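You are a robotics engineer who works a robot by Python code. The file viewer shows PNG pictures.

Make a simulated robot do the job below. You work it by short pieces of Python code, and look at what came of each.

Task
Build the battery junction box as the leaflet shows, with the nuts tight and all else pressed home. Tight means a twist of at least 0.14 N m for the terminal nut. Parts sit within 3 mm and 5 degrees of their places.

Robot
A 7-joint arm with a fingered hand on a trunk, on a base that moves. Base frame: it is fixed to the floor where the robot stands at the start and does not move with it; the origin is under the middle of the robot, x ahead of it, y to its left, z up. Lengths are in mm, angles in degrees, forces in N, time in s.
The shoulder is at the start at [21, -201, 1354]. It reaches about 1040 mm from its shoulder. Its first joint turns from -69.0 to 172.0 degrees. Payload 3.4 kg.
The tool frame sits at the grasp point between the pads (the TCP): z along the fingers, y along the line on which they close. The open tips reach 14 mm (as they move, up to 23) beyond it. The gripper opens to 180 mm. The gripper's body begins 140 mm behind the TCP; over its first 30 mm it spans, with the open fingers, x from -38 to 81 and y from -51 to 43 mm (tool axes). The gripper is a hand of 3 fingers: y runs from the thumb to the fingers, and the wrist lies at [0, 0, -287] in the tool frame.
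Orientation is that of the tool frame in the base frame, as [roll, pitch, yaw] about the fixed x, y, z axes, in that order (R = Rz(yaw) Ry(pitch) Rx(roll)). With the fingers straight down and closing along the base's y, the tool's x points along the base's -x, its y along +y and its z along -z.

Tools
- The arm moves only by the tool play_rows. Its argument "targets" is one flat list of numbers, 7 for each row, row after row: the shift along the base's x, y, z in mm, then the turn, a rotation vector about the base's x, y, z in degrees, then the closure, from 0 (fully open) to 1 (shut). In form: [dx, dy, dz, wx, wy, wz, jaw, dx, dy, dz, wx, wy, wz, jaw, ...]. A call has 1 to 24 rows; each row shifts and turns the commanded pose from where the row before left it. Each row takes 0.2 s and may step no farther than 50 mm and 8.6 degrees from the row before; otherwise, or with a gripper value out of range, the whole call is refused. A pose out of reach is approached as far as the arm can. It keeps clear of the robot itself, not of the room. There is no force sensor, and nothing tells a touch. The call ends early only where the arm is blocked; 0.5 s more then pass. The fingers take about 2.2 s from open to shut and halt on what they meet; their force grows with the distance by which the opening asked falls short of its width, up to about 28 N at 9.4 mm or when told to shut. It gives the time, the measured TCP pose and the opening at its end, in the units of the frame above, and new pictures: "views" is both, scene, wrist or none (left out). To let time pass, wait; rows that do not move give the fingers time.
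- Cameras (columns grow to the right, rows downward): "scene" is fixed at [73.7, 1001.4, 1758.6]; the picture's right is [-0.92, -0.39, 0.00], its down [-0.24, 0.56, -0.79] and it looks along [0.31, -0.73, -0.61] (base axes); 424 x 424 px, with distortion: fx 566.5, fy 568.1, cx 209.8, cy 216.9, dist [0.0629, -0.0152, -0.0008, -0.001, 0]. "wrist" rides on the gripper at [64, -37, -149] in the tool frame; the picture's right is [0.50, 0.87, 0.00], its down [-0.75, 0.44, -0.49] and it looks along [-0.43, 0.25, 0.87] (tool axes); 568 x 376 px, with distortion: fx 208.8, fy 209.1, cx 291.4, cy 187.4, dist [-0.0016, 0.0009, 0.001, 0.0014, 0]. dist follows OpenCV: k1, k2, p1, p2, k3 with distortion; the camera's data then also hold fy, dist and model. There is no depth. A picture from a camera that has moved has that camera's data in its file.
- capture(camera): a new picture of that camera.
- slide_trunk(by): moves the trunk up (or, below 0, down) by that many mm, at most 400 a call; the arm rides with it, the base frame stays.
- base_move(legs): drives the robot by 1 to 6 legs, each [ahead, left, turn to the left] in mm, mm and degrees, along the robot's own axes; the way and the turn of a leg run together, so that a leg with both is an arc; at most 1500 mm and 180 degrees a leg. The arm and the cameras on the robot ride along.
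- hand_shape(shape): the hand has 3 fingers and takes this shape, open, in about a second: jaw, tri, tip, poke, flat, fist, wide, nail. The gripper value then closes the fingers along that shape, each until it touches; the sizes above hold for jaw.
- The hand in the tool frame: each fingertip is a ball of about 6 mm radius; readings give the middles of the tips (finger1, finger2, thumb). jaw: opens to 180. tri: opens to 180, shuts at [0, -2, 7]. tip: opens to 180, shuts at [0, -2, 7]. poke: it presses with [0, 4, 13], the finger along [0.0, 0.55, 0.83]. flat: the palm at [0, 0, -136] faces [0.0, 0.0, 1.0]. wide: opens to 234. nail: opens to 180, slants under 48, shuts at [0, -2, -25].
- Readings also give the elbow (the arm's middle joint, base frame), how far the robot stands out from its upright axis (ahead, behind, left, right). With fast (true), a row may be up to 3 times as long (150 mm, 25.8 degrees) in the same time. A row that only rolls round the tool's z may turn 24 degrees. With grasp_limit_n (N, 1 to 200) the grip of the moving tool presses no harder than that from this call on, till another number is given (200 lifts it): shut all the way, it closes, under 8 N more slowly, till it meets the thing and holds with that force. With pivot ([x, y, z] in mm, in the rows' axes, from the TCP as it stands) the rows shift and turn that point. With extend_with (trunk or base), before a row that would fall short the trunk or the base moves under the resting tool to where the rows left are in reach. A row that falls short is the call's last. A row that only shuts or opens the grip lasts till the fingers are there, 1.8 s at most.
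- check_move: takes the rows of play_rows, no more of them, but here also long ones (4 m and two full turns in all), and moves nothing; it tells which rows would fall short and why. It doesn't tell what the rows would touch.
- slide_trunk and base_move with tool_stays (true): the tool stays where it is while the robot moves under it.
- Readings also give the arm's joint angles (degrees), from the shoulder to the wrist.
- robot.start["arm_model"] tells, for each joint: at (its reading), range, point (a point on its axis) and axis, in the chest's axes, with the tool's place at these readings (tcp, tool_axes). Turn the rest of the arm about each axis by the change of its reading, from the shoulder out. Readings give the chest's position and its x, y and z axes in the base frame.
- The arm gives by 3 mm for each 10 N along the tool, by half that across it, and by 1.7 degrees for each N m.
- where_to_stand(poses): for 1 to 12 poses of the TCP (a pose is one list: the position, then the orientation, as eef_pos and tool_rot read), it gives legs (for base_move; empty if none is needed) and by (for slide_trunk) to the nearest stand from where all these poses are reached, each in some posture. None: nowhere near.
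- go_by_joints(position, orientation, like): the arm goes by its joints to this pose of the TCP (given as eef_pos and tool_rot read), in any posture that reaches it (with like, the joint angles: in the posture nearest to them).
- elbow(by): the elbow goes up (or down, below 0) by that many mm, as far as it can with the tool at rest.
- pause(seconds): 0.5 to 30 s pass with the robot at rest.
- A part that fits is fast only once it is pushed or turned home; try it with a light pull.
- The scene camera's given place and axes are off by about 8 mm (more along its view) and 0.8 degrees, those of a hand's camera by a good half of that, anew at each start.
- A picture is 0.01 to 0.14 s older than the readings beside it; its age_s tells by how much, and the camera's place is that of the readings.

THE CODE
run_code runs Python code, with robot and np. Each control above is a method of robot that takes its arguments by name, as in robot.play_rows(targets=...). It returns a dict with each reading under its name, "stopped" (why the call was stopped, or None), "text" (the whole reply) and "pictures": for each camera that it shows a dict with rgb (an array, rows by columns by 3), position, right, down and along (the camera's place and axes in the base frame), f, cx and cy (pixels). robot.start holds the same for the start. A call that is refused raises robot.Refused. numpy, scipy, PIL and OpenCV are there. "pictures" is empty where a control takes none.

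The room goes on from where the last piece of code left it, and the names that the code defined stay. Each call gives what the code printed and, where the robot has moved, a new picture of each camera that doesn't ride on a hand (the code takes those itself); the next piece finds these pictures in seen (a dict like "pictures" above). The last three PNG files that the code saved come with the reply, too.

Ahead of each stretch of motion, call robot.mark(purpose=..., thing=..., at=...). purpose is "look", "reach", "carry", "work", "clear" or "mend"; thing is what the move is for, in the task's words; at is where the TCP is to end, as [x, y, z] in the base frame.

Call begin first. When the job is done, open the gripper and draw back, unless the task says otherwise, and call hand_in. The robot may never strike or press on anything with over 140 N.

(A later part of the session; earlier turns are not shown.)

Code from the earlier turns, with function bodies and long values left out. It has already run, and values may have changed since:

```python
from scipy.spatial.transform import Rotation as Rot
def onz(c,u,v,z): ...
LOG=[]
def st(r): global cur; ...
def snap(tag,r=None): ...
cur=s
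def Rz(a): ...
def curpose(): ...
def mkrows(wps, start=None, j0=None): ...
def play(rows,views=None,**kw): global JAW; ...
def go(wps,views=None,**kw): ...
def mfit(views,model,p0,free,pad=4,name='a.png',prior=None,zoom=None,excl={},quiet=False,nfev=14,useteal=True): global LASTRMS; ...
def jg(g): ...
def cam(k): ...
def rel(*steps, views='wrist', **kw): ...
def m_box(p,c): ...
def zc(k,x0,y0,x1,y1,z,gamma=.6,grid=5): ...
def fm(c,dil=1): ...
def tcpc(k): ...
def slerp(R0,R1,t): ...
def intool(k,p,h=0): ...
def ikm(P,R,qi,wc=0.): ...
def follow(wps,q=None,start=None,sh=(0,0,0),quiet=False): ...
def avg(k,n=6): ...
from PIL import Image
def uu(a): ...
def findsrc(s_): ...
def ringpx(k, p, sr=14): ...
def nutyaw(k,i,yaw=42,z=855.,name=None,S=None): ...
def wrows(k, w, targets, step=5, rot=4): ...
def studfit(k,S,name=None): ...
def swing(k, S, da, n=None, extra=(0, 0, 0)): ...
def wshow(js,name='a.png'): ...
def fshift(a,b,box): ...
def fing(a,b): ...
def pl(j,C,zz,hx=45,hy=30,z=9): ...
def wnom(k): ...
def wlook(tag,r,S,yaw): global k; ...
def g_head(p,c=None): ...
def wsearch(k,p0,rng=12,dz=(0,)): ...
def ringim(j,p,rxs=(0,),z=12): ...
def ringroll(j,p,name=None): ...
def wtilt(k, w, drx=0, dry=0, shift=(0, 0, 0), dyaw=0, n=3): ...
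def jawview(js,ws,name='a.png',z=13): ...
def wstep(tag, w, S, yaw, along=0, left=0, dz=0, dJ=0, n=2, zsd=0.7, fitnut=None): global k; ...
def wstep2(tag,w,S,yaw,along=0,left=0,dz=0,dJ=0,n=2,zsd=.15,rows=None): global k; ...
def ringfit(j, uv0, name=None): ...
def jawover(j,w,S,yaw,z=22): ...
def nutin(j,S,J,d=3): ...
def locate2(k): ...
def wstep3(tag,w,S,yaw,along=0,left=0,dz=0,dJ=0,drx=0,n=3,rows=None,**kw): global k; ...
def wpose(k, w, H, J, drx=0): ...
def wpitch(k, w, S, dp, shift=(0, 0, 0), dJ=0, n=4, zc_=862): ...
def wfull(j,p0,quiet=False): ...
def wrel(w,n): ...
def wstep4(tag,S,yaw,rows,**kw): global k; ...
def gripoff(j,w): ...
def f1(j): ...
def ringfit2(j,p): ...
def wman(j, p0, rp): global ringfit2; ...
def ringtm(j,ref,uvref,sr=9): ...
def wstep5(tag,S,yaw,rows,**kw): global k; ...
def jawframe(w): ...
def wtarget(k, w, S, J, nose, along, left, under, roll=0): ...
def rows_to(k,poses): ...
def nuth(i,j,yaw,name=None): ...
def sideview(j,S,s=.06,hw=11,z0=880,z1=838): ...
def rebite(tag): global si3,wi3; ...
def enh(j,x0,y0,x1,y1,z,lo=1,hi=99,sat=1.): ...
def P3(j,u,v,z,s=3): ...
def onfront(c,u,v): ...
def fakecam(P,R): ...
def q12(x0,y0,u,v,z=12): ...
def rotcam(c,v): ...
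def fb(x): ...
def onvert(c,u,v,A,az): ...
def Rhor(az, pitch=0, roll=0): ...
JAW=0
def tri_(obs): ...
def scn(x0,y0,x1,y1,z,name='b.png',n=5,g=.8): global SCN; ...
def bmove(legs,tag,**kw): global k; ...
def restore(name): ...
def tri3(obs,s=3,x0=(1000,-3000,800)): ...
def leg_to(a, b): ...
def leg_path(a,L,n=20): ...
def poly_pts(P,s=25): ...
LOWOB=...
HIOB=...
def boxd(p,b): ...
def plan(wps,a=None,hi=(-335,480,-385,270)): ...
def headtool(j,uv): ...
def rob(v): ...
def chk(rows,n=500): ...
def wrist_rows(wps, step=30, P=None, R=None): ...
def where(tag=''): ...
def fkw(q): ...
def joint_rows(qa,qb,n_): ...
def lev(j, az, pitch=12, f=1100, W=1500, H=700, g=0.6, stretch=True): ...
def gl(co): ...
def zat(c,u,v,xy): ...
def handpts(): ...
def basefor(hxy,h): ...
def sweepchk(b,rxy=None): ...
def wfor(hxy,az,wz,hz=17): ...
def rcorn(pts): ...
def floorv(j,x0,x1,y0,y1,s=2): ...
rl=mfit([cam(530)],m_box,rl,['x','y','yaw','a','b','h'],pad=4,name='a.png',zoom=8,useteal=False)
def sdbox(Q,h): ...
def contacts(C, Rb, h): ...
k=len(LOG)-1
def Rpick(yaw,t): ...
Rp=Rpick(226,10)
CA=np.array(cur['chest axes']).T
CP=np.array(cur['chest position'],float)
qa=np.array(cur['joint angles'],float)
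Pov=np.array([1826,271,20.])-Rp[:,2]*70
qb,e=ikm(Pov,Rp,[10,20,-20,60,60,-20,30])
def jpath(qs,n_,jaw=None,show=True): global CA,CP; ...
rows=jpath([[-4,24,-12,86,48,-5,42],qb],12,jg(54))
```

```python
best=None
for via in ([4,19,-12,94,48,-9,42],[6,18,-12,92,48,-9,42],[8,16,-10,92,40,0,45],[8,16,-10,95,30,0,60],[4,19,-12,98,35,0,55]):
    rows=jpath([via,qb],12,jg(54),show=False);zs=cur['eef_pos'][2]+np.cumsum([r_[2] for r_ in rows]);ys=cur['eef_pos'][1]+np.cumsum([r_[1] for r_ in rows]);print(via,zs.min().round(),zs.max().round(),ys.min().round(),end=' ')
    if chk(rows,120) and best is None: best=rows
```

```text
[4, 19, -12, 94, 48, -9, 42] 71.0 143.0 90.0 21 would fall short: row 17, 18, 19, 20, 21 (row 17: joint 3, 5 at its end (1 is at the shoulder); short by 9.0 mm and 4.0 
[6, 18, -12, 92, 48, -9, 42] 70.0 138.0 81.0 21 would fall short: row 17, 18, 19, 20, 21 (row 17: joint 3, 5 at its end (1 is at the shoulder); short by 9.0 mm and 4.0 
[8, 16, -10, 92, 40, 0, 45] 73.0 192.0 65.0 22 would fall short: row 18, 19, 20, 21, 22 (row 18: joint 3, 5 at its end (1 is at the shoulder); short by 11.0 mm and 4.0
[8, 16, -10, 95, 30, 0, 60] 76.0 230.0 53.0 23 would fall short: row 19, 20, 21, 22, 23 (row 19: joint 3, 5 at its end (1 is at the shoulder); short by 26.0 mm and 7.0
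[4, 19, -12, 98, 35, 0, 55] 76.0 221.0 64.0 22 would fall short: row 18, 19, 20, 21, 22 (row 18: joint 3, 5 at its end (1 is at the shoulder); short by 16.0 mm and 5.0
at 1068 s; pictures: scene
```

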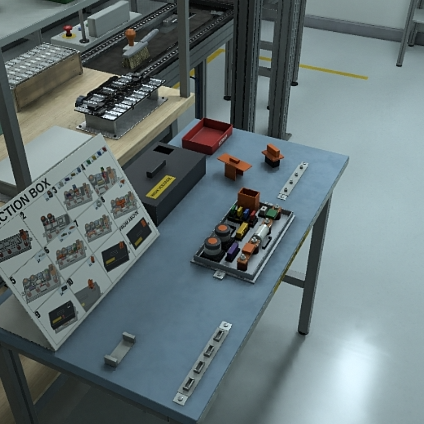

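```python
robot.mark(purpose='mend',thing='blue relay',at=[1840,258,130])
P,R=curpose();R_=Rhor(190,38,88)
rows=mkrows([((1935,370,130),R_,jg(54))])
if chk(rows,100):
    r=play(rows)
    Pov=np.array([1826,271,20.])-Rp[:,2]*100;CA=np.array(cur['chest axes']).T;CP=np.array(cur['chest position'],float);qb,e=ikm(Pov,Rp,qb);print(qb.round(),e)
    r=robot.go_by_joints(position=[float(v) for v in Pov],orientation=[float(v) for v in Rot.from_matrix(Rp).as_euler('xyz',degrees=True)],like=[float(v) for v in qb]);st(r)
    snap('over relay');k=len(LOG)-1;avg(k,3);zc(k,0,0,568,376,3,.7,0).save('a.png')
```

```text
3 every row is in reach
fingertips at the last pose, as now bent (base frame): [[1918.0, 356.0, 142.0]
t 1069.3 pos [1935.1, 370.6, 127.8] rot [132.3, -24.6, -101.0] gap 54.3 stop None q [-11.4, 30.8, -14.5, 97.1, 112.2, 39.0, -31.4]
   tips [[28.5, 17.6, 6.9], [-29.8, 17.1, 7.0], [-0.4, -33.0, 7.2]]
[ 21.  16.  -4.  89.   5. -74.  89.] 0.002436821748837928
t 1072.4 pos [1838.8, 259.3, 118.5] rot [170.2, 0.0, -134.0] gap 54.8 stop None q [21.5, 13.8, -2.6, 88.8, 2.8, -75.1, 87.6]
   tips [[28.5, 17.6, 6.9], [-29.8, 17.1, 7.0], [-0.4, -33.0, 7.2]]
pic 533 over relay [1836.7  169.9  259.8]
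at 1072 s; pictures: scene, a.png
```

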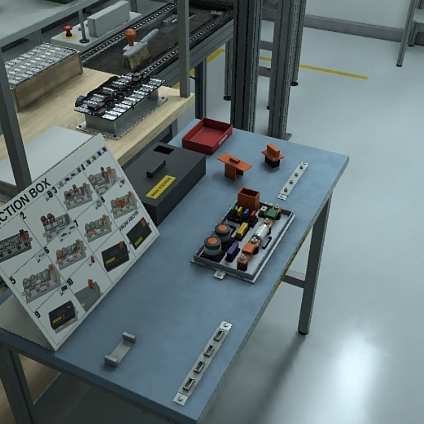

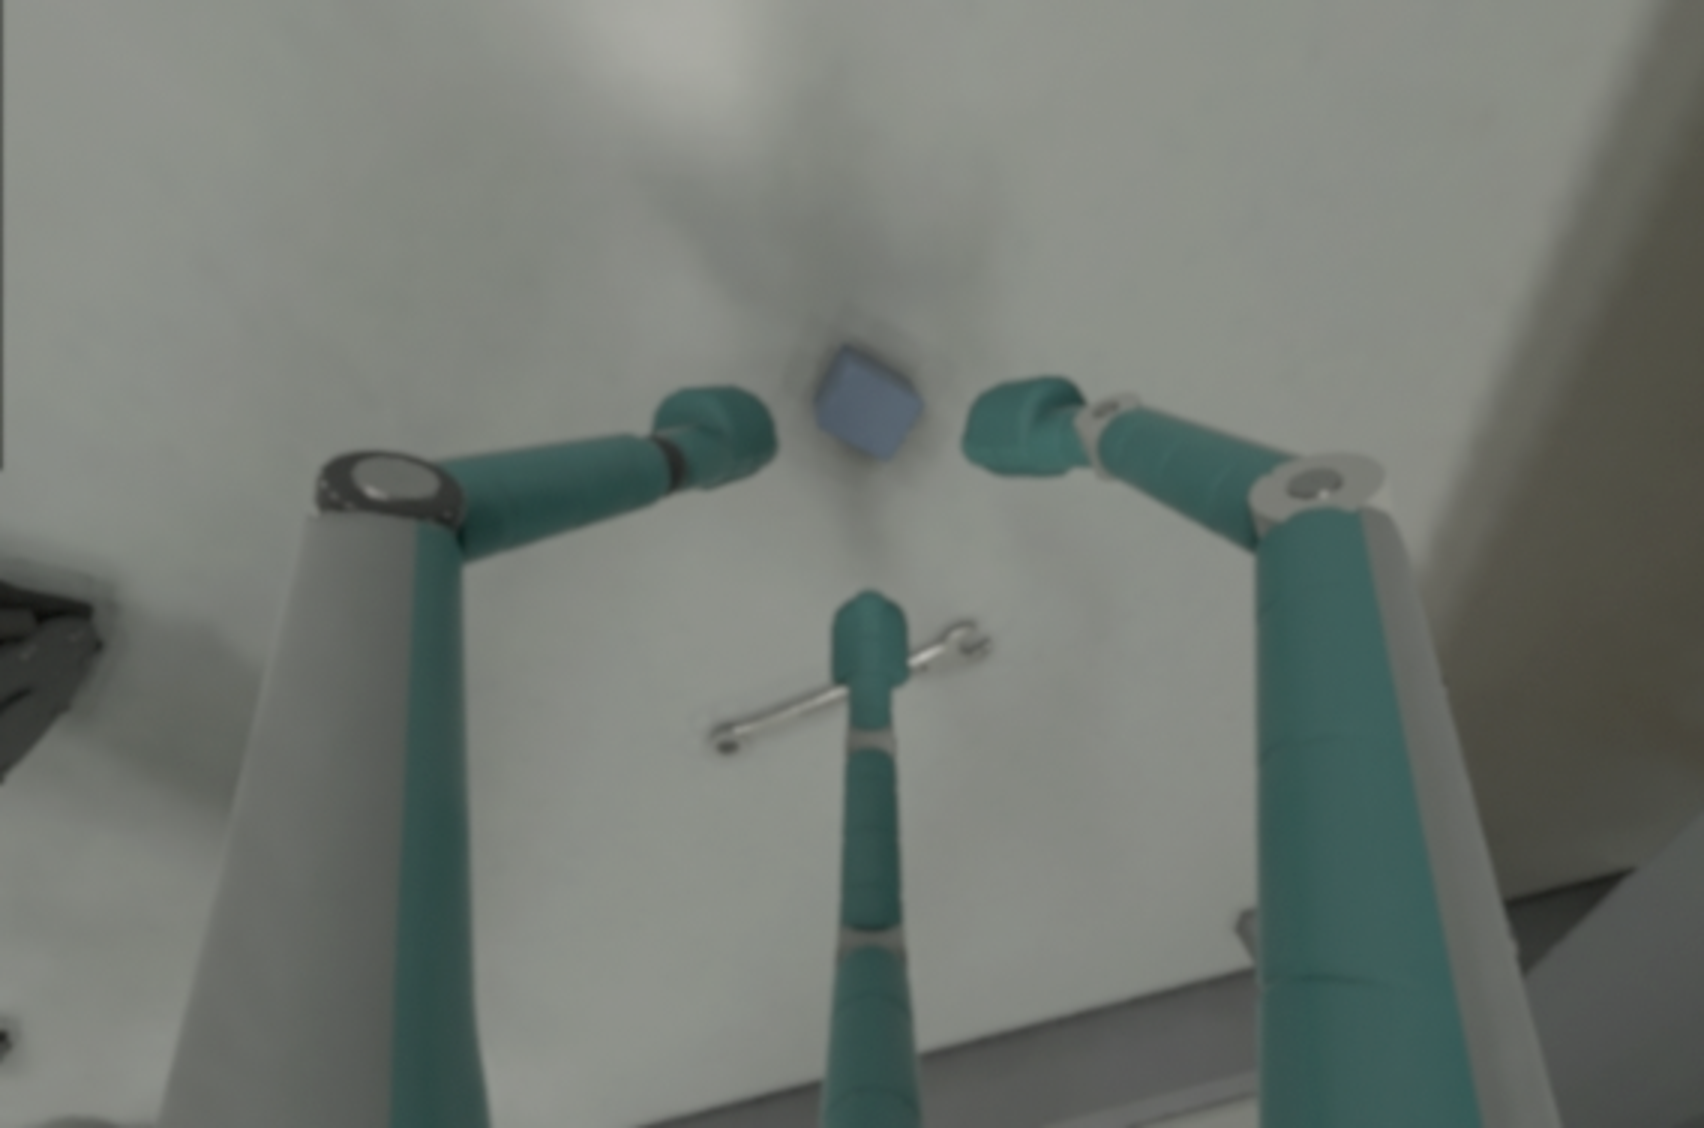

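```python
rl=mfit([cam(k)],m_box,dict(rl,a=28,b=32,h=28),['x','y','yaw','a','b'],pad=4,name='a.png',zoom=8,useteal=False)
rl=mfit([cam(k)],m_box,dict(rl,a=28,b=32,h=28),['x','y','yaw'],pad=4,name=None,useteal=False)
WFL=(onz(cam(k),968/3,640/3,3),onz(cam(k),726/3,741/3,3));print(WFL,np.linalg.norm(WFL[0]-WFL[1]))
```

```text
x=1825.40(0.39) y=270.26(0.45) yaw=44.95(1.55) a=26.58(0.75) b=32.76(0.92) rms 2.77
x=1825.79(0.31) y=270.45(0.36) yaw=45.41(1.52) rms 2.88
(array([1802.5,  428.5,    3. ]), array([1954.3,  452.8,    3. ])) 153.79765310533963
at 1072 s; pictures: a.png
```

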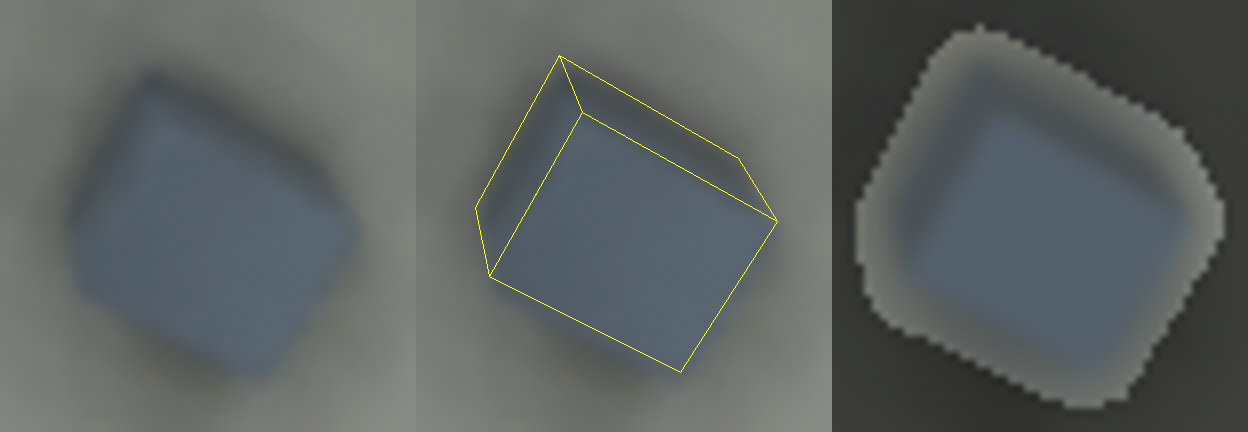

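```python
Rp=Rpick(225.4,10);Gp=np.r_[np.array([1825.6,270.5])+6*uu(135.4),19.5]-Rp@[0,11.5,7];print(Gp)
robot.mark(purpose='mend',thing='blue relay',at=list(Gp))
r=go([(Gp-Rp[:,2]*40,Rp,jg(50),40),(Gp-Rp[:,2]*4,None,None,18)],'wrist');snap('round relay',r);k=len(LOG)-1;avg(k,3)
rl2=mfit([fm(cam(k))],m_box,rl,['x','y','yaw'],pad=4,name='b.png',zoom=6,useteal=False);print(intool(k,rl2,14),tcpc(k)[0]);zc(k,180,90,400,260,6,.7,0).save('a.png')
```

```text
[1830.3  265.9   24.4]
t 1073.7 pos [1829.0, 264.5, 28.5] rot [170.0, 0.0, -134.6] gap 50.8 stop None q [28.7, 13.2, -5.9, 65.8, 2.7, -59.2, 89.0]
   tips [[27.2, 15.7, 6.2], [-28.5, 15.2, 7.3], [0.8, -32.0, 7.4]]
pic 534 round relay [1827.9  175.8  168.3]
x=1826.83(0.21) y=270.55(0.25) yaw=44.99(1.12) rms 4.86
[-2.9  2.6 14.1] [1828.4  265.    27.4]
at 1074 s; pictures: scene, b.png, a.png
```

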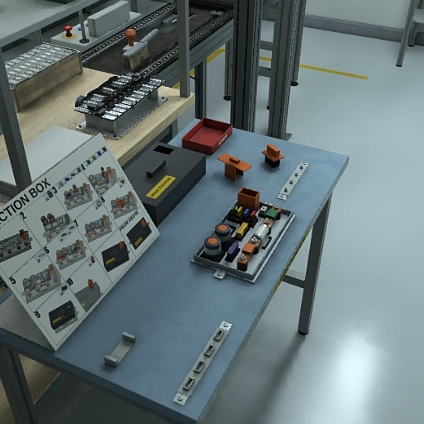

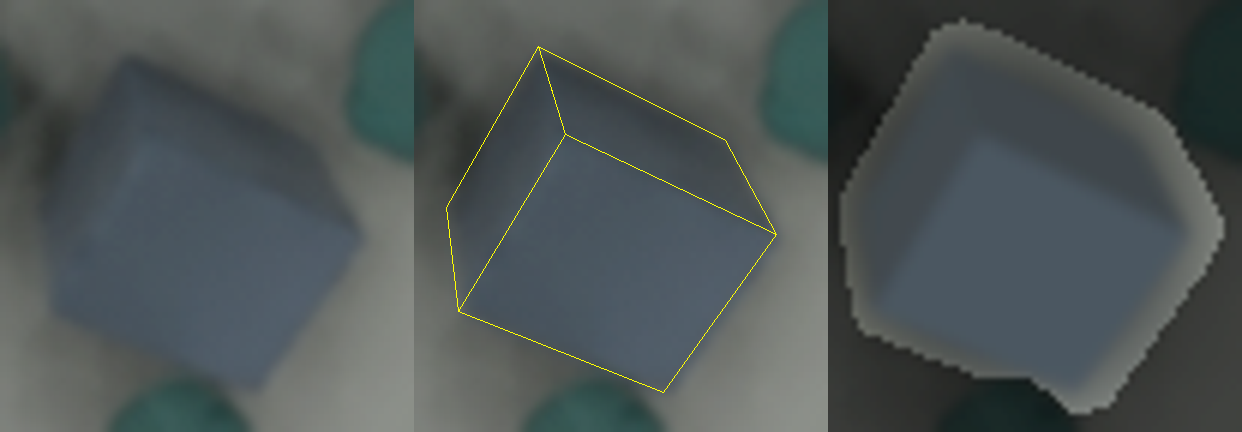

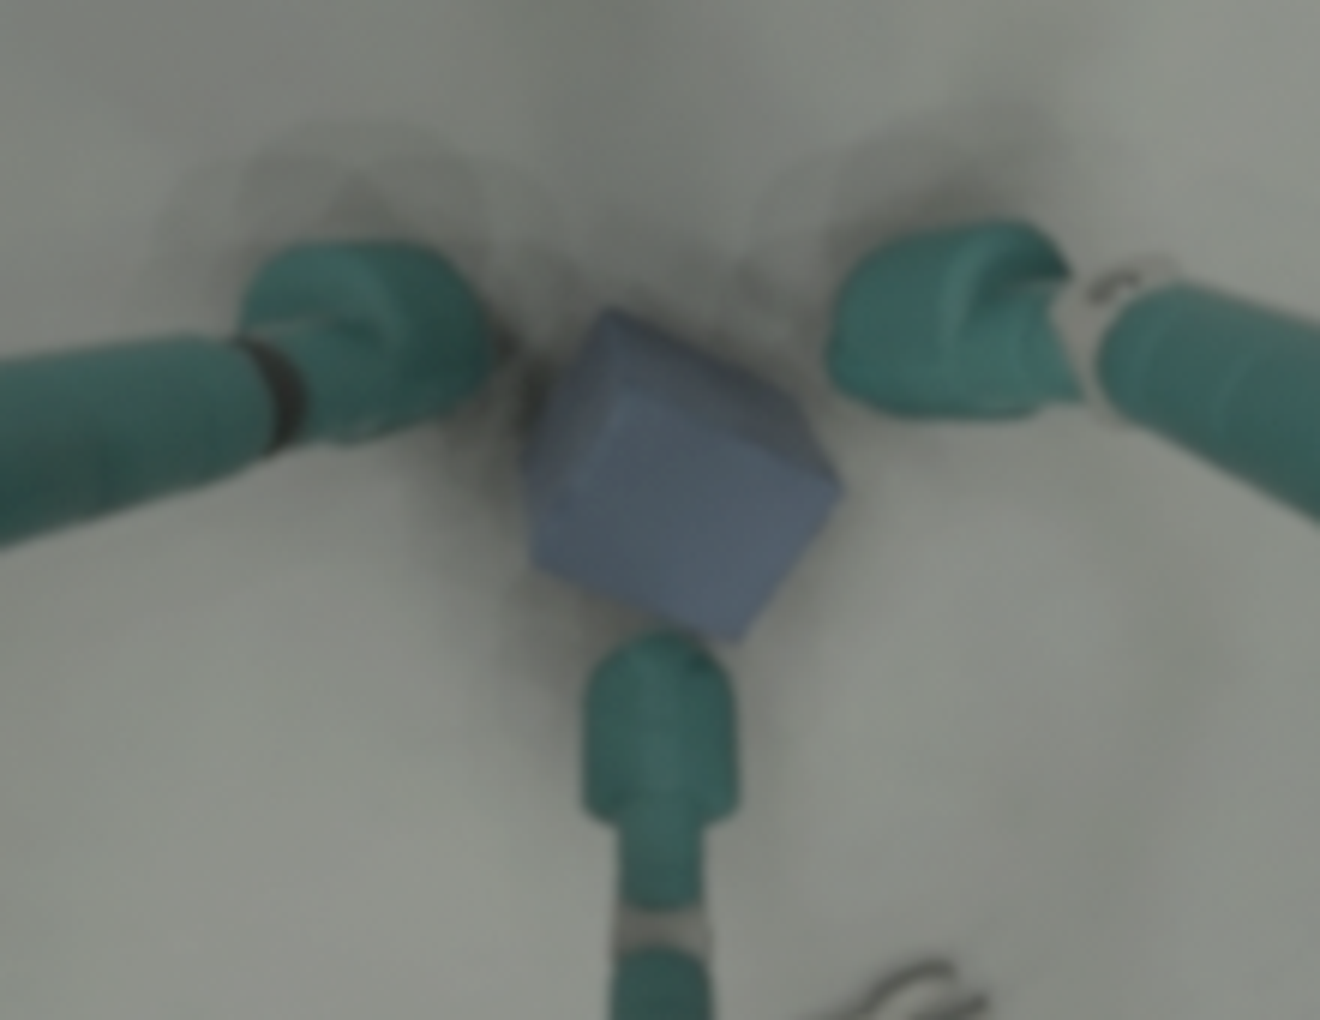

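```python
d=Rp@[-2.6,-1.8,2.9]
r=rel((*d,0,jg(44),1),views=None)
r=rel((0,0,0,0,jg(22),1),(0,0,0,0,None,1),views='wrist',grasp_limit_n=8);snap('relay gripped',r);k=len(LOG)-1;avg(k,3)
rl2=mfit([fm(cam(k))],m_box,rl2,['x','y','yaw'],pad=4,name='b.png',zoom=6,useteal=False);print(intool(k,rl2,14),tcpc(k)[0]);zc(k,180,90,400,260,6,.7,0).save('a.png')
```

```text
t 1074.5 pos [1832.7, 264.4, 24.5] rot [170.0, 0.0, -134.5] gap 44.7 stop None q [28.4, 13.1, -5.9, 65.7, 2.5, -58.8, 89.1]
   tips [[24.4, 14.0, 6.7], [-24.5, 14.4, 6.8], [-0.2, -27.7, 7.0]]
t 1075.7 pos [1832.8, 264.3, 24.4] rot [170.0, 0.0, -134.5] gap 31.7 stop None q [28.5, 13.1, -5.9, 65.7, 2.5, -58.8, 89.1]
   tips [[18.5, 7.7, 7.0], [-18.1, 8.1, 5.6], [-0.3, -17.6, 5.0]]
pic 535 relay gripped [1831.   177.1  165.5]
x=1828.58(0.19) y=270.40(0.21) yaw=44.72(0.95) rms 3.71
[-1.   3.  11.3] [1831.3  266.3   24.6]
at 1076 s; pictures: scene, b.png, a.png
```

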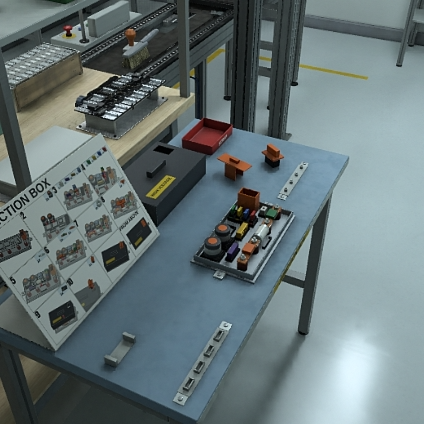

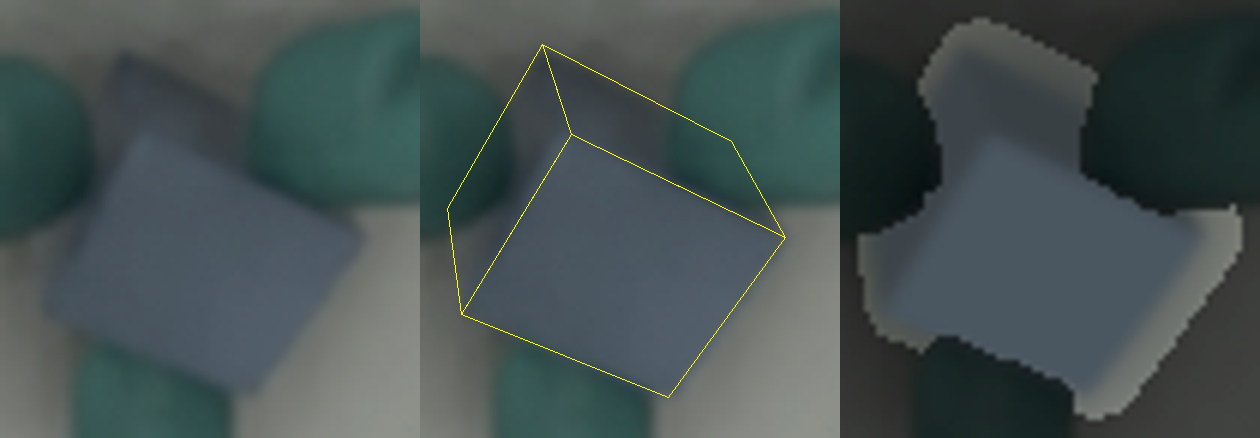

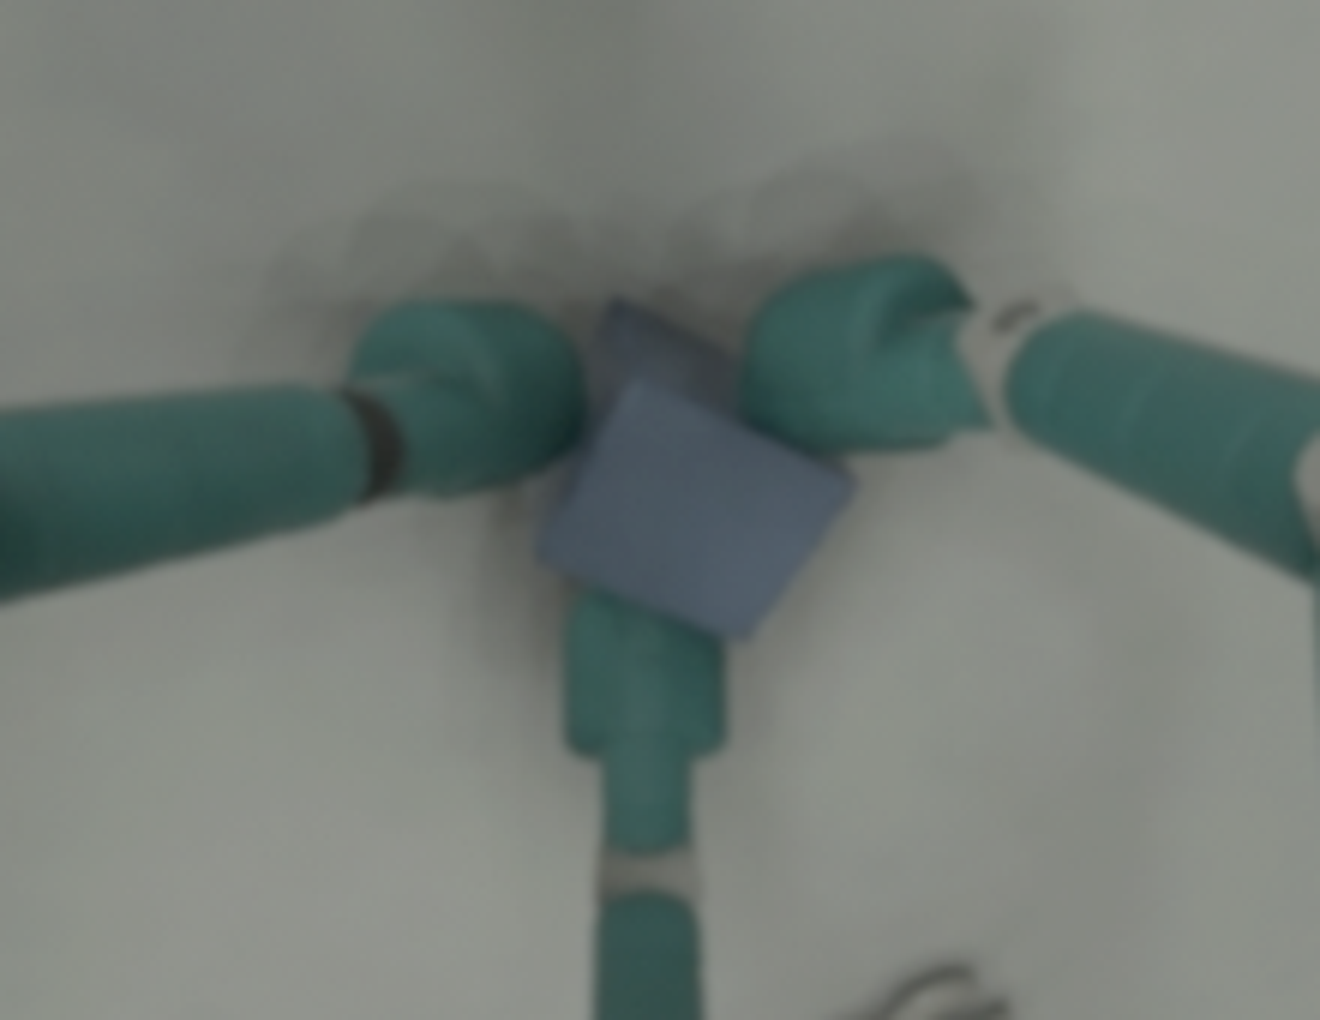

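```python
robot.mark(purpose='mend',thing='blue relay',at=list(rob((330,-330,200))))
RELT=intool(k,rl2,14)
P,R=curpose()
rows=mkrows([(P+[0,0,24],None,None,12),(rob((400,-370,130)),None,None,40),(rob((330,-330,200)),None,None,40)])
if chk(rows,100):
    r=play(rows,'wrist');snap('relay lifted',r);k=len(LOG)-1;zc(k,0,0,568,376,3,.7,0).save('a.png')
for s_ in ("'aisle'","'aisle end'","'bay'","'behind bench'","'at bench stand'"):
    for kk,t in findsrc(s_)[:1]: print(kk,t[:1100]);print('---')
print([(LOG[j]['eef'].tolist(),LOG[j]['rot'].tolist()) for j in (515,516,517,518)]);print({n_:(v.min(0).round().tolist(),v.max(0).round().tolist()) for n_,v in HIOB.items()})
```

```text
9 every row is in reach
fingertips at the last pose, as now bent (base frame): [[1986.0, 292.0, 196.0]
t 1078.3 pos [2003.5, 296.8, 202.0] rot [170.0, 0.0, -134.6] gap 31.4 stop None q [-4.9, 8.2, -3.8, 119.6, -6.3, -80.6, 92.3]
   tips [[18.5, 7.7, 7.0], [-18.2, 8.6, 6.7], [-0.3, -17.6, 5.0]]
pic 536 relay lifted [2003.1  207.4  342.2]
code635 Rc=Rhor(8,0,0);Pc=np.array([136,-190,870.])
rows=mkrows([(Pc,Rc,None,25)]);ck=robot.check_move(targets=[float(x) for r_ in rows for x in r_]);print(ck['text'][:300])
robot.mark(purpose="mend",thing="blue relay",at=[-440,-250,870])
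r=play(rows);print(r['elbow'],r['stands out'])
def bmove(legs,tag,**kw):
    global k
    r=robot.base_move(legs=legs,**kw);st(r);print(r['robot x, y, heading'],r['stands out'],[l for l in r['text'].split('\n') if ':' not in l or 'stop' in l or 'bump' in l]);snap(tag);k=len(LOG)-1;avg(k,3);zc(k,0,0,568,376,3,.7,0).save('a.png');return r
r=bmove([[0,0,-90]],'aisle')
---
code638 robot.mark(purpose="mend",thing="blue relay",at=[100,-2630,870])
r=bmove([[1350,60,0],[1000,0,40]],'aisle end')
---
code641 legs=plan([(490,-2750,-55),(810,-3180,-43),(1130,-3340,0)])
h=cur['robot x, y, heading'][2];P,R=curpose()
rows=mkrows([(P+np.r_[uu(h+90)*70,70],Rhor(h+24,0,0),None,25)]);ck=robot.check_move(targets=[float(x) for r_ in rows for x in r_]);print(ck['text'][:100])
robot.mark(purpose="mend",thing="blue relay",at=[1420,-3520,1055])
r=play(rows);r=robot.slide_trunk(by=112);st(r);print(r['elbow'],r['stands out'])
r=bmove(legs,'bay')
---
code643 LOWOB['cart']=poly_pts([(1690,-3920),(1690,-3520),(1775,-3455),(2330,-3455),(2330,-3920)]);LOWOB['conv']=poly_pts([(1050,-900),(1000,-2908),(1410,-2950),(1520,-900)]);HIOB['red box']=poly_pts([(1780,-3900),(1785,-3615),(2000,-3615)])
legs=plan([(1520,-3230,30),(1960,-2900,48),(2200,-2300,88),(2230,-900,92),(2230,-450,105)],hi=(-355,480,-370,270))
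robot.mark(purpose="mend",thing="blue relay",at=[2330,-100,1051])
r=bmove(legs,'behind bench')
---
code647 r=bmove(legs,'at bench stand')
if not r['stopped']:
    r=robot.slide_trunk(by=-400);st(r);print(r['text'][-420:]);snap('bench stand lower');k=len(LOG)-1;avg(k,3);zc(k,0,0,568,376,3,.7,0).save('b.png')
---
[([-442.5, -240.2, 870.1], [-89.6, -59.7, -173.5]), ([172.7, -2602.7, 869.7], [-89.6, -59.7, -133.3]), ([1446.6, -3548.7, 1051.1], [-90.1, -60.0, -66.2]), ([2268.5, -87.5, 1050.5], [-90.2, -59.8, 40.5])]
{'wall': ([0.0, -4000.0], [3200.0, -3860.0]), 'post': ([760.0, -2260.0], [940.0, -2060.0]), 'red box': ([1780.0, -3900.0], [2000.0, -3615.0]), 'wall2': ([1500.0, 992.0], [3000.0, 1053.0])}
at 1078 s; pictures: scene, a.png
```

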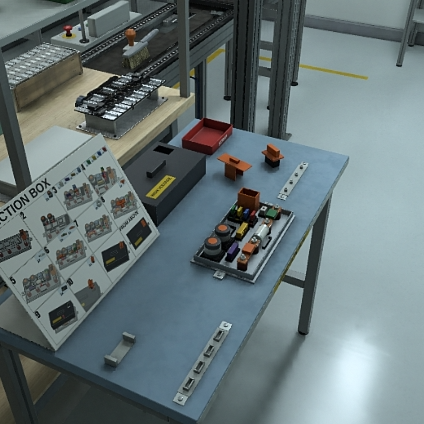

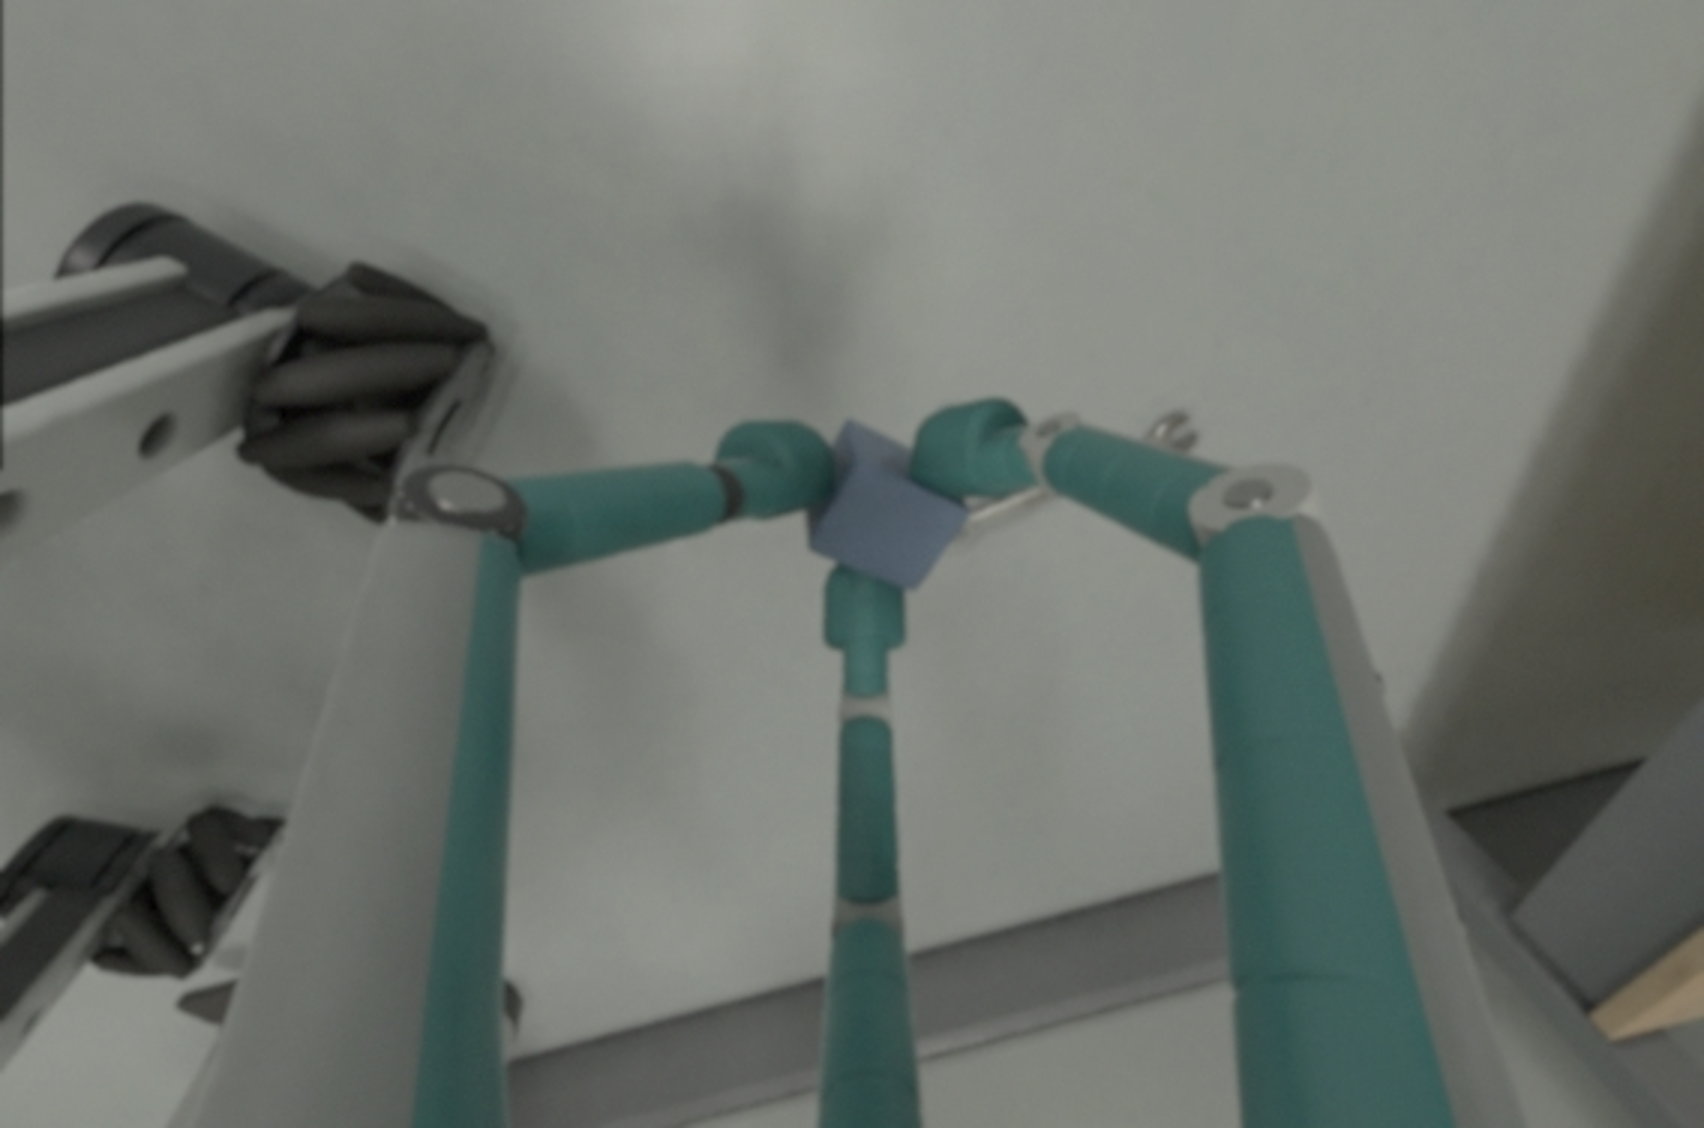

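```python
robot.mark(purpose='mend',thing='blue relay',at=list(np.array(cur['eef_pos'])+[0,0,530]))
r=robot.slide_trunk(by=400);st(r);print(r['text'][-200:])
if not r['stopped']:
    r=robot.slide_trunk(by=130);st(r);print(r['elbow'],r['stands out'],r['chest position'],r['trunk travel left (down, up)'])
def torob(p):
    x,y,h=cur['robot x, y, heading'];return np.r_[Rz(-h)[:2,:2]@(np.array(p[:2])-[x,y]),p[2]].round()
print('elbow',torob(cur['elbow']),'tcp',torob(cur['eef_pos']))
CA=np.array(cur['chest axes']).T;CP=np.array(cur['chest position'],float);hd=cur['robot x, y, heading'][2]
for tc_,pit,az in (((330,-80,800),90,0),((360,-120,820),75,20),((400,-100,880),55,25),((430,-100,1000),30,30),((330,-200,780),90,0)):
    R_=Rhor(hd+az,pit,52);q_,e=ikm(rob(tc_),R_,cur['joint angles']);pts=fkw(q_)[2];print(tc_,pit,q_.round(),round(e,1),'elbow',torob(pts[3]),'wrist',torob(pts[5]))
```

```text
t 1083.8 pos [2004.2, 297.6, 601.0] rot [170.0, 0.2, -134.5] gap 30.5 stop None q [-8.1, -12.0, 13.0, 99.9, -19.0, -84.7, 69.0]
   tips [[17.8, 9.1, 5.1], [-18.2, 8.6, 6.7], [-0.4, -17.6, 5.7]]
2468.8, 245.3, -141.3]
stands out: [408.0, 275.0, 256.0, 364.0]
chest position: [2459.9, 246.9, 1294.7]
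chest axes: [[-0.7817, -0.6235, -0.0159], [0.6235, -0.7818, 0.0027], [-0.0141, -0.0078, 0.9999]]
t 1086.1 pos [2003.9, 298.3, 729.9] rot [170.0, 0.1, -134.5] gap 30.3 stop None q [-9.4, -9.2, 10.1, 99.7, -17.0, -85.6, 72.1]
   tips [[17.8, 9.1, 5.1], [-18.2, 8.6, 6.7], [-0.4, -17.6, 5.7]]
[2385.2, 367.7, 1041.0] [409.0, 275.0, 256.0, 364.0] [2464.1, 251.5, 1424.0] [-530.0, 12.0]
elbow [ -11. -148. 1041.] tcp [ 330. -332.  730.]
(330, -80, 800) 90 [-13. -23. -11. 107. -24. -97.  71.] 0.0 elbow [ -29.  -47. 1074.] wrist [ 330.  -80. 1087.]
(360, -120, 820) 75 [-18. -11. -13. 118. -10. -88.  54.] 0.0 elbow [ -69. -124. 1057.] wrist [ 290. -145. 1097.]
(400, -100, 880) 55 [-24.  -4. -14. 128.  -0. -72.  52.] 0.0 elbow [-108. -166. 1062.] wrist [ 251. -170. 1115.]
(430, -100, 1000) 30 [-30.   8. -11. 140.  19. -51.  49.] 0.0 elbow [-143. -249. 1078.] wrist [ 215. -224. 1144.]
(330, -200, 780) 90 [-11. -14.   1. 109. -14. -97.  63.] 0.0 elbow [ -19. -108. 1052.] wrist [ 330. -200. 1067.]
at 1086 s; pictures: scene
```

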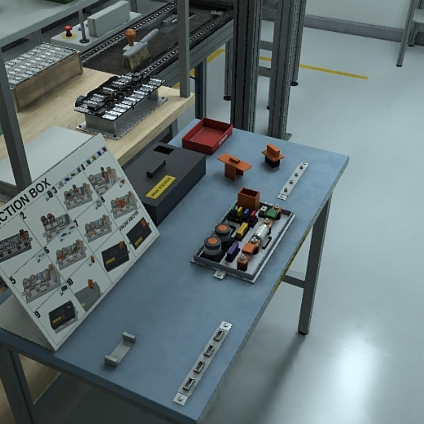

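```python
robot.mark(purpose='mend',thing='blue relay',at=list(rob((320,-130,770))))
rows=mkrows([(rob((320,-130,770)),None,None,40)])
if chk(rows,100): r=play(rows);print(torob(cur['elbow']),cur['stands out'])
def plan2(wps,a=None,hand=(250,420,-230,-30),hi=(-200,300,-330,270)):
    a=np.array(cur['robot x, y, heading'] if a is None else a,float);legs=[]
    for b in wps:
        b=np.array(b,float);b[2]=a[2]+(b[2]-a[2]+180)%360-180;L=leg_to(a,b);legs.append(L);m={}
        for p in leg_path(a,L):
            Ri=Rz(-p[2])[:2,:2]
            for O,bx,t in ((LOWOB,(-290,250,-215,215),''),(LOWOB,hand,'hand:'),(HIOB,hi,'^')):
                for nm,pts in O.items(): m[t+nm]=min(m.get(t+nm,1e9),boxd((pts-p[:2])@Ri.T,bx))
        print(np.round(L),'->',b,[(n_,int(v)) for n_,v in sorted(m.items(),key=lambda t:t[1])[:4]]);a=b
    return legs
BACK=[(2260,-500,268),(2230,-1600,268),(2200,-2350,262),(1950,-2930,228),(1520,-3235,208),(1130,-3310,172),(810,-3170,137),(490,-2750,125),(100,-2150,120),(-230,-1200,92),(-230,-400,85),(-179,68,0.4)]
legs=plan2(BACK)
T=Image.new('RGB',(1800,1500));T.paste(floorv(515,-1200,1500,-4400,100,3),(0,0));T.paste(floorv(516,-500,2200,-4400,100,3),(900,0));T.save('a.png')
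```

```text
6 every row is in reach
fingertips at the last pose, as now bent (base frame): [[2119.0, 141.0, 766.0]
t 1088.6 pos [2138.1, 146.6, 771.4] rot [170.0, 0.2, -134.5] gap 30.3 stop None q [-13.7, -8.5, -21.7, 104.1, -22.7, -96.2, 100.9]
   tips [[17.8, 9.1, 5.1], [-18.2, 8.6, 6.7], [-0.4, -17.6, 5.7]]
[ -38. -137. 1051.] [399.0, 275.0, 256.0, 271.0]
[784. 152.  49.] -> [2260. -500.  -92.] [('bin', 115), ('hand:bench', 319), ('^wall2', 387), ('bench', 403)]
[1100.    8.    0.] -> [ 2230. -1600.   -92.] [('far table', 373), ('bench', 477), ('hand:bench', 483), ('hand:conv', 495)]
[750.  35.  -6.] -> [ 2200. -2350.   -98.] [('far table', 266), ('hand:conv', 491), ('conv', 521), ('hand:far table', 537)]
[641.  19. -34.] -> [ 1950. -2930.  -132.] [('hand:conv', 157), ('cart', 195), ('conv', 214), ('far table', 255)]
[529. -25. -20.] -> [ 1520. -3235.  -152.] [('cart', 70), ('conv', 88), ('hand:conv', 112), ('^red box', 152)]
[404.   6. -36.] -> [ 1130. -3310.  -188.] [('cart', 57), ('conv', 88), ('hand:conv', 163), ('^red box', 168)]
[355.  12. -35.] -> [  810. -3170.  -223.] [('conv', 106), ('table', 115), ('hand:conv', 159), ('hand:table', 263)]
[528. -34. -12.] -> [  490. -2750.  -235.] [('conv', 96), ('table', 131), ('^post', 172), ('hand:conv', 217)]
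[716.   7.  -5.] -> [  100. -2150.  -240.] [('conv', 168), ('^post', 170), ('table', 186), ('hand:post', 272)]
[1014.   56.  -28.] -> [ -230. -1200.  -268.] [('^post', 274), ('post', 330), ('conv', 583), ('hand:post', 633)]
[800.  21.  -7.] -> [-230. -400. -275.] [('^post', 936), ('post', 958), ('conv', 1040), ('hand:conv', 1057)]
[389. 339. -85.] -> [-179.    68.  -359.6] [('hand:conv', 1095), ('conv', 1107), ('hand:bench', 1333), ('bench', 1503)]
at 1089 s; pictures: scene, a.png
```

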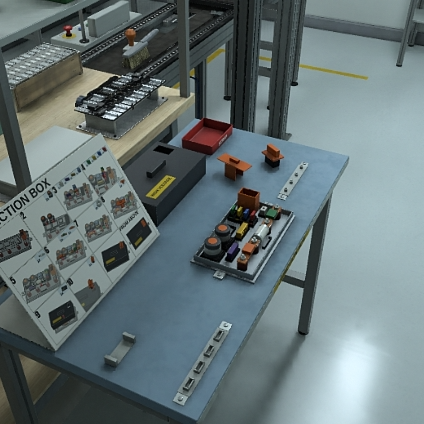

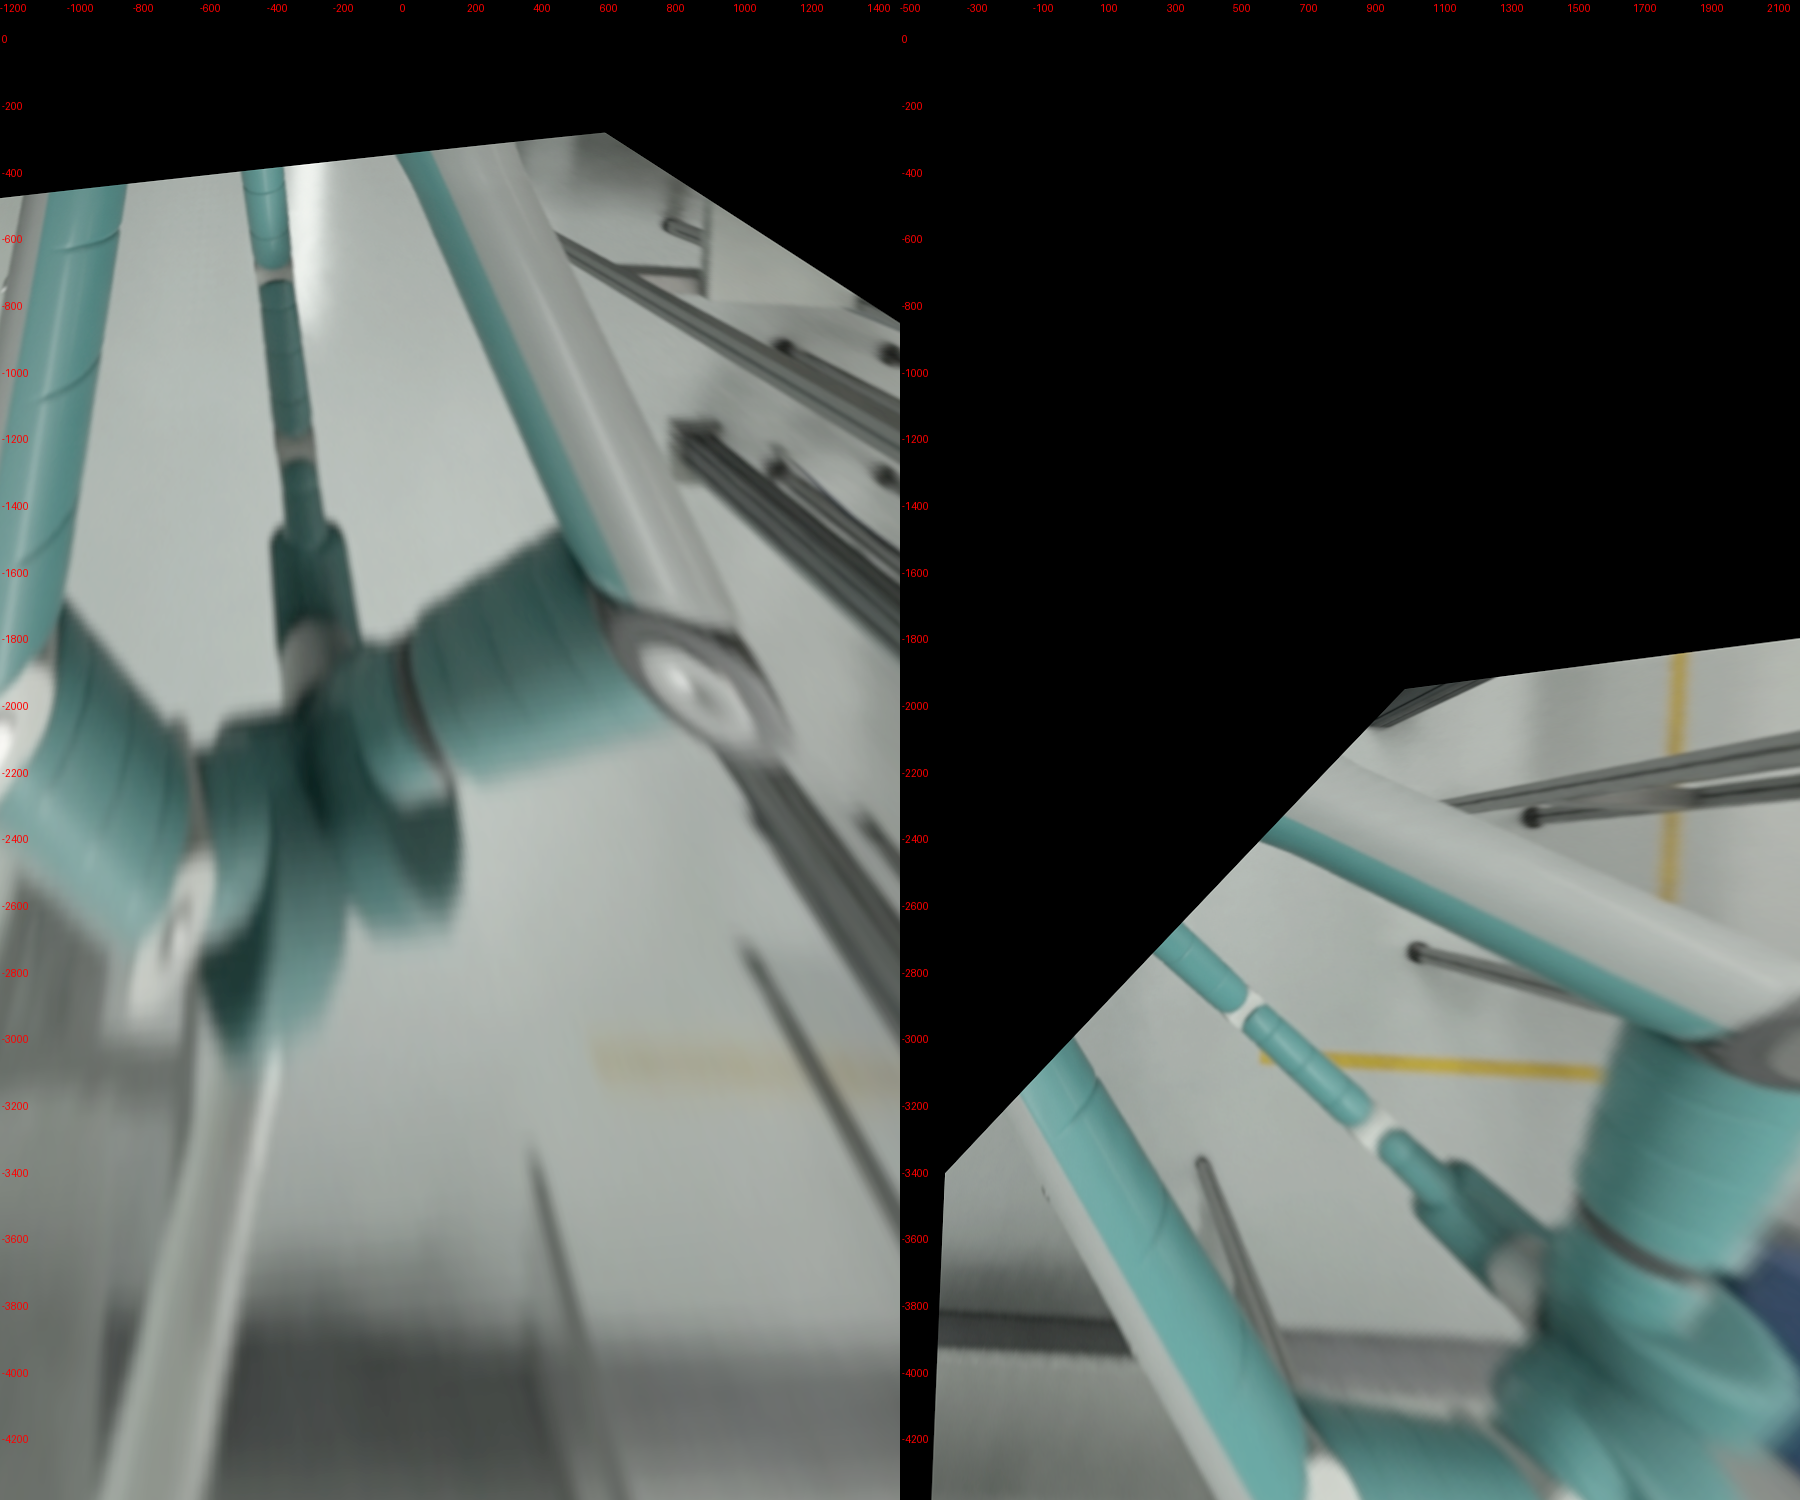

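```python
LOWOB['work']=poly_pts([(900,-600),(280,-590),(310,440),(930,430)]);LOWOB['side']=poly_pts([(900,500),(280,500),(280,1000)]);LOWOB['post2']=poly_pts([(800,-1140),(800,-1330),(950,-1330)]);HIOB['post2']=LOWOB['post2']
BACK=[(2260,-500,268),(2230,-1600,268),(2200,-2350,262),(1950,-2920,228),(1520,-3222,209),(1130,-3310,174),(810,-3170,137),(490,-2750,125),(100,-2150,120),(-230,-1200,92),(-260,-400,80),(-230,40,0.4)]
def drive(wps,tag,thing,purpose='mend',**kw):
    legs=plan2(wps,**kw);a=np.array(cur['robot x, y, heading']);t=torob(cur['eef_pos']);e=np.array(wps[-1][:2])+Rz(wps[-1][2])[:2,:2]@t[:2]
    robot.mark(purpose=purpose,thing=thing,at=[float(e[0]),float(e[1]),float(t[2])]);return bmove(legs,tag)
r=drive(BACK[:4],'before gap','blue relay')
plan2(BACK[4:]);
```

```text
[784. 152.  49.] -> [2260. -500.  -92.] [('bin', 115), ('hand:bench', 319), ('^wall2', 387), ('bench', 403)]
[1100.    8.    0.] -> [ 2230. -1600.   -92.] [('far table', 373), ('bench', 477), ('hand:bench', 483), ('hand:conv', 495)]
[750.  35.  -6.] -> [ 2200. -2350.   -98.] [('far table', 266), ('hand:conv', 491), ('conv', 521), ('hand:far table', 537)]
[631.  15. -34.] -> [ 1950. -2920.  -132.] [('hand:conv', 151), ('cart', 205), ('conv', 213), ('far table', 255)]
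t 1106.5 pos [1636.6, -3087.4, 769.1] rot [170.0, 0.2, -126.0] gap 30.7 stop None q [-13.2, -5.9, -24.0, 104.5, -20.5, -97.1, 103.6]
   tips [[17.8, 9.1, 5.1], [-18.2, 8.6, 6.7], [-0.4, -17.6, 5.7]]
[1949.9, -2936.1, -132.7] [398.0, 276.0, 259.0, 269.0] []
pic 537 before gap [ 1648.1 -3176.2   910.5]
[517. -41. -18.] -> [ 1520. -3222.  -151.] [('cart', 74), ('conv', 76), ('hand:conv', 108), ('^red box', 156)]
[406.   9. -35.] -> [ 1130. -3310.  -186.] [('cart', 69), ('conv', 76), ('hand:conv', 174), ('^red box', 179)]
[355.   5. -37.] -> [  810. -3170.  -223.] [('conv', 106), ('table', 114), ('hand:conv', 169), ('hand:table', 253)]
[528. -34. -12.] -> [  490. -2750.  -235.] [('conv', 96), ('table', 131), ('^post', 172), ('hand:conv', 217)]
[716.   7.  -5.] -> [  100. -2150.  -240.] [('conv', 168), ('^post', 170), ('table', 186), ('hand:post', 272)]
[1014.   56.  -28.] -> [ -230. -1200.  -268.] [('^post', 274), ('post', 330), ('hand:work', 346), ('work', 465)]
[797.  86. -12.] -> [-260. -400. -280.] [('hand:work', 256), ('work', 296), ('hand:side', 578), ('^post2', 694)]
[333. 344. -80.] -> [-230.    40.  -359.6] [('hand:work', 100), ('work', 270), ('side', 357), ('hand:side', 473)]
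at 1106 s; pictures: scene, a.png
```

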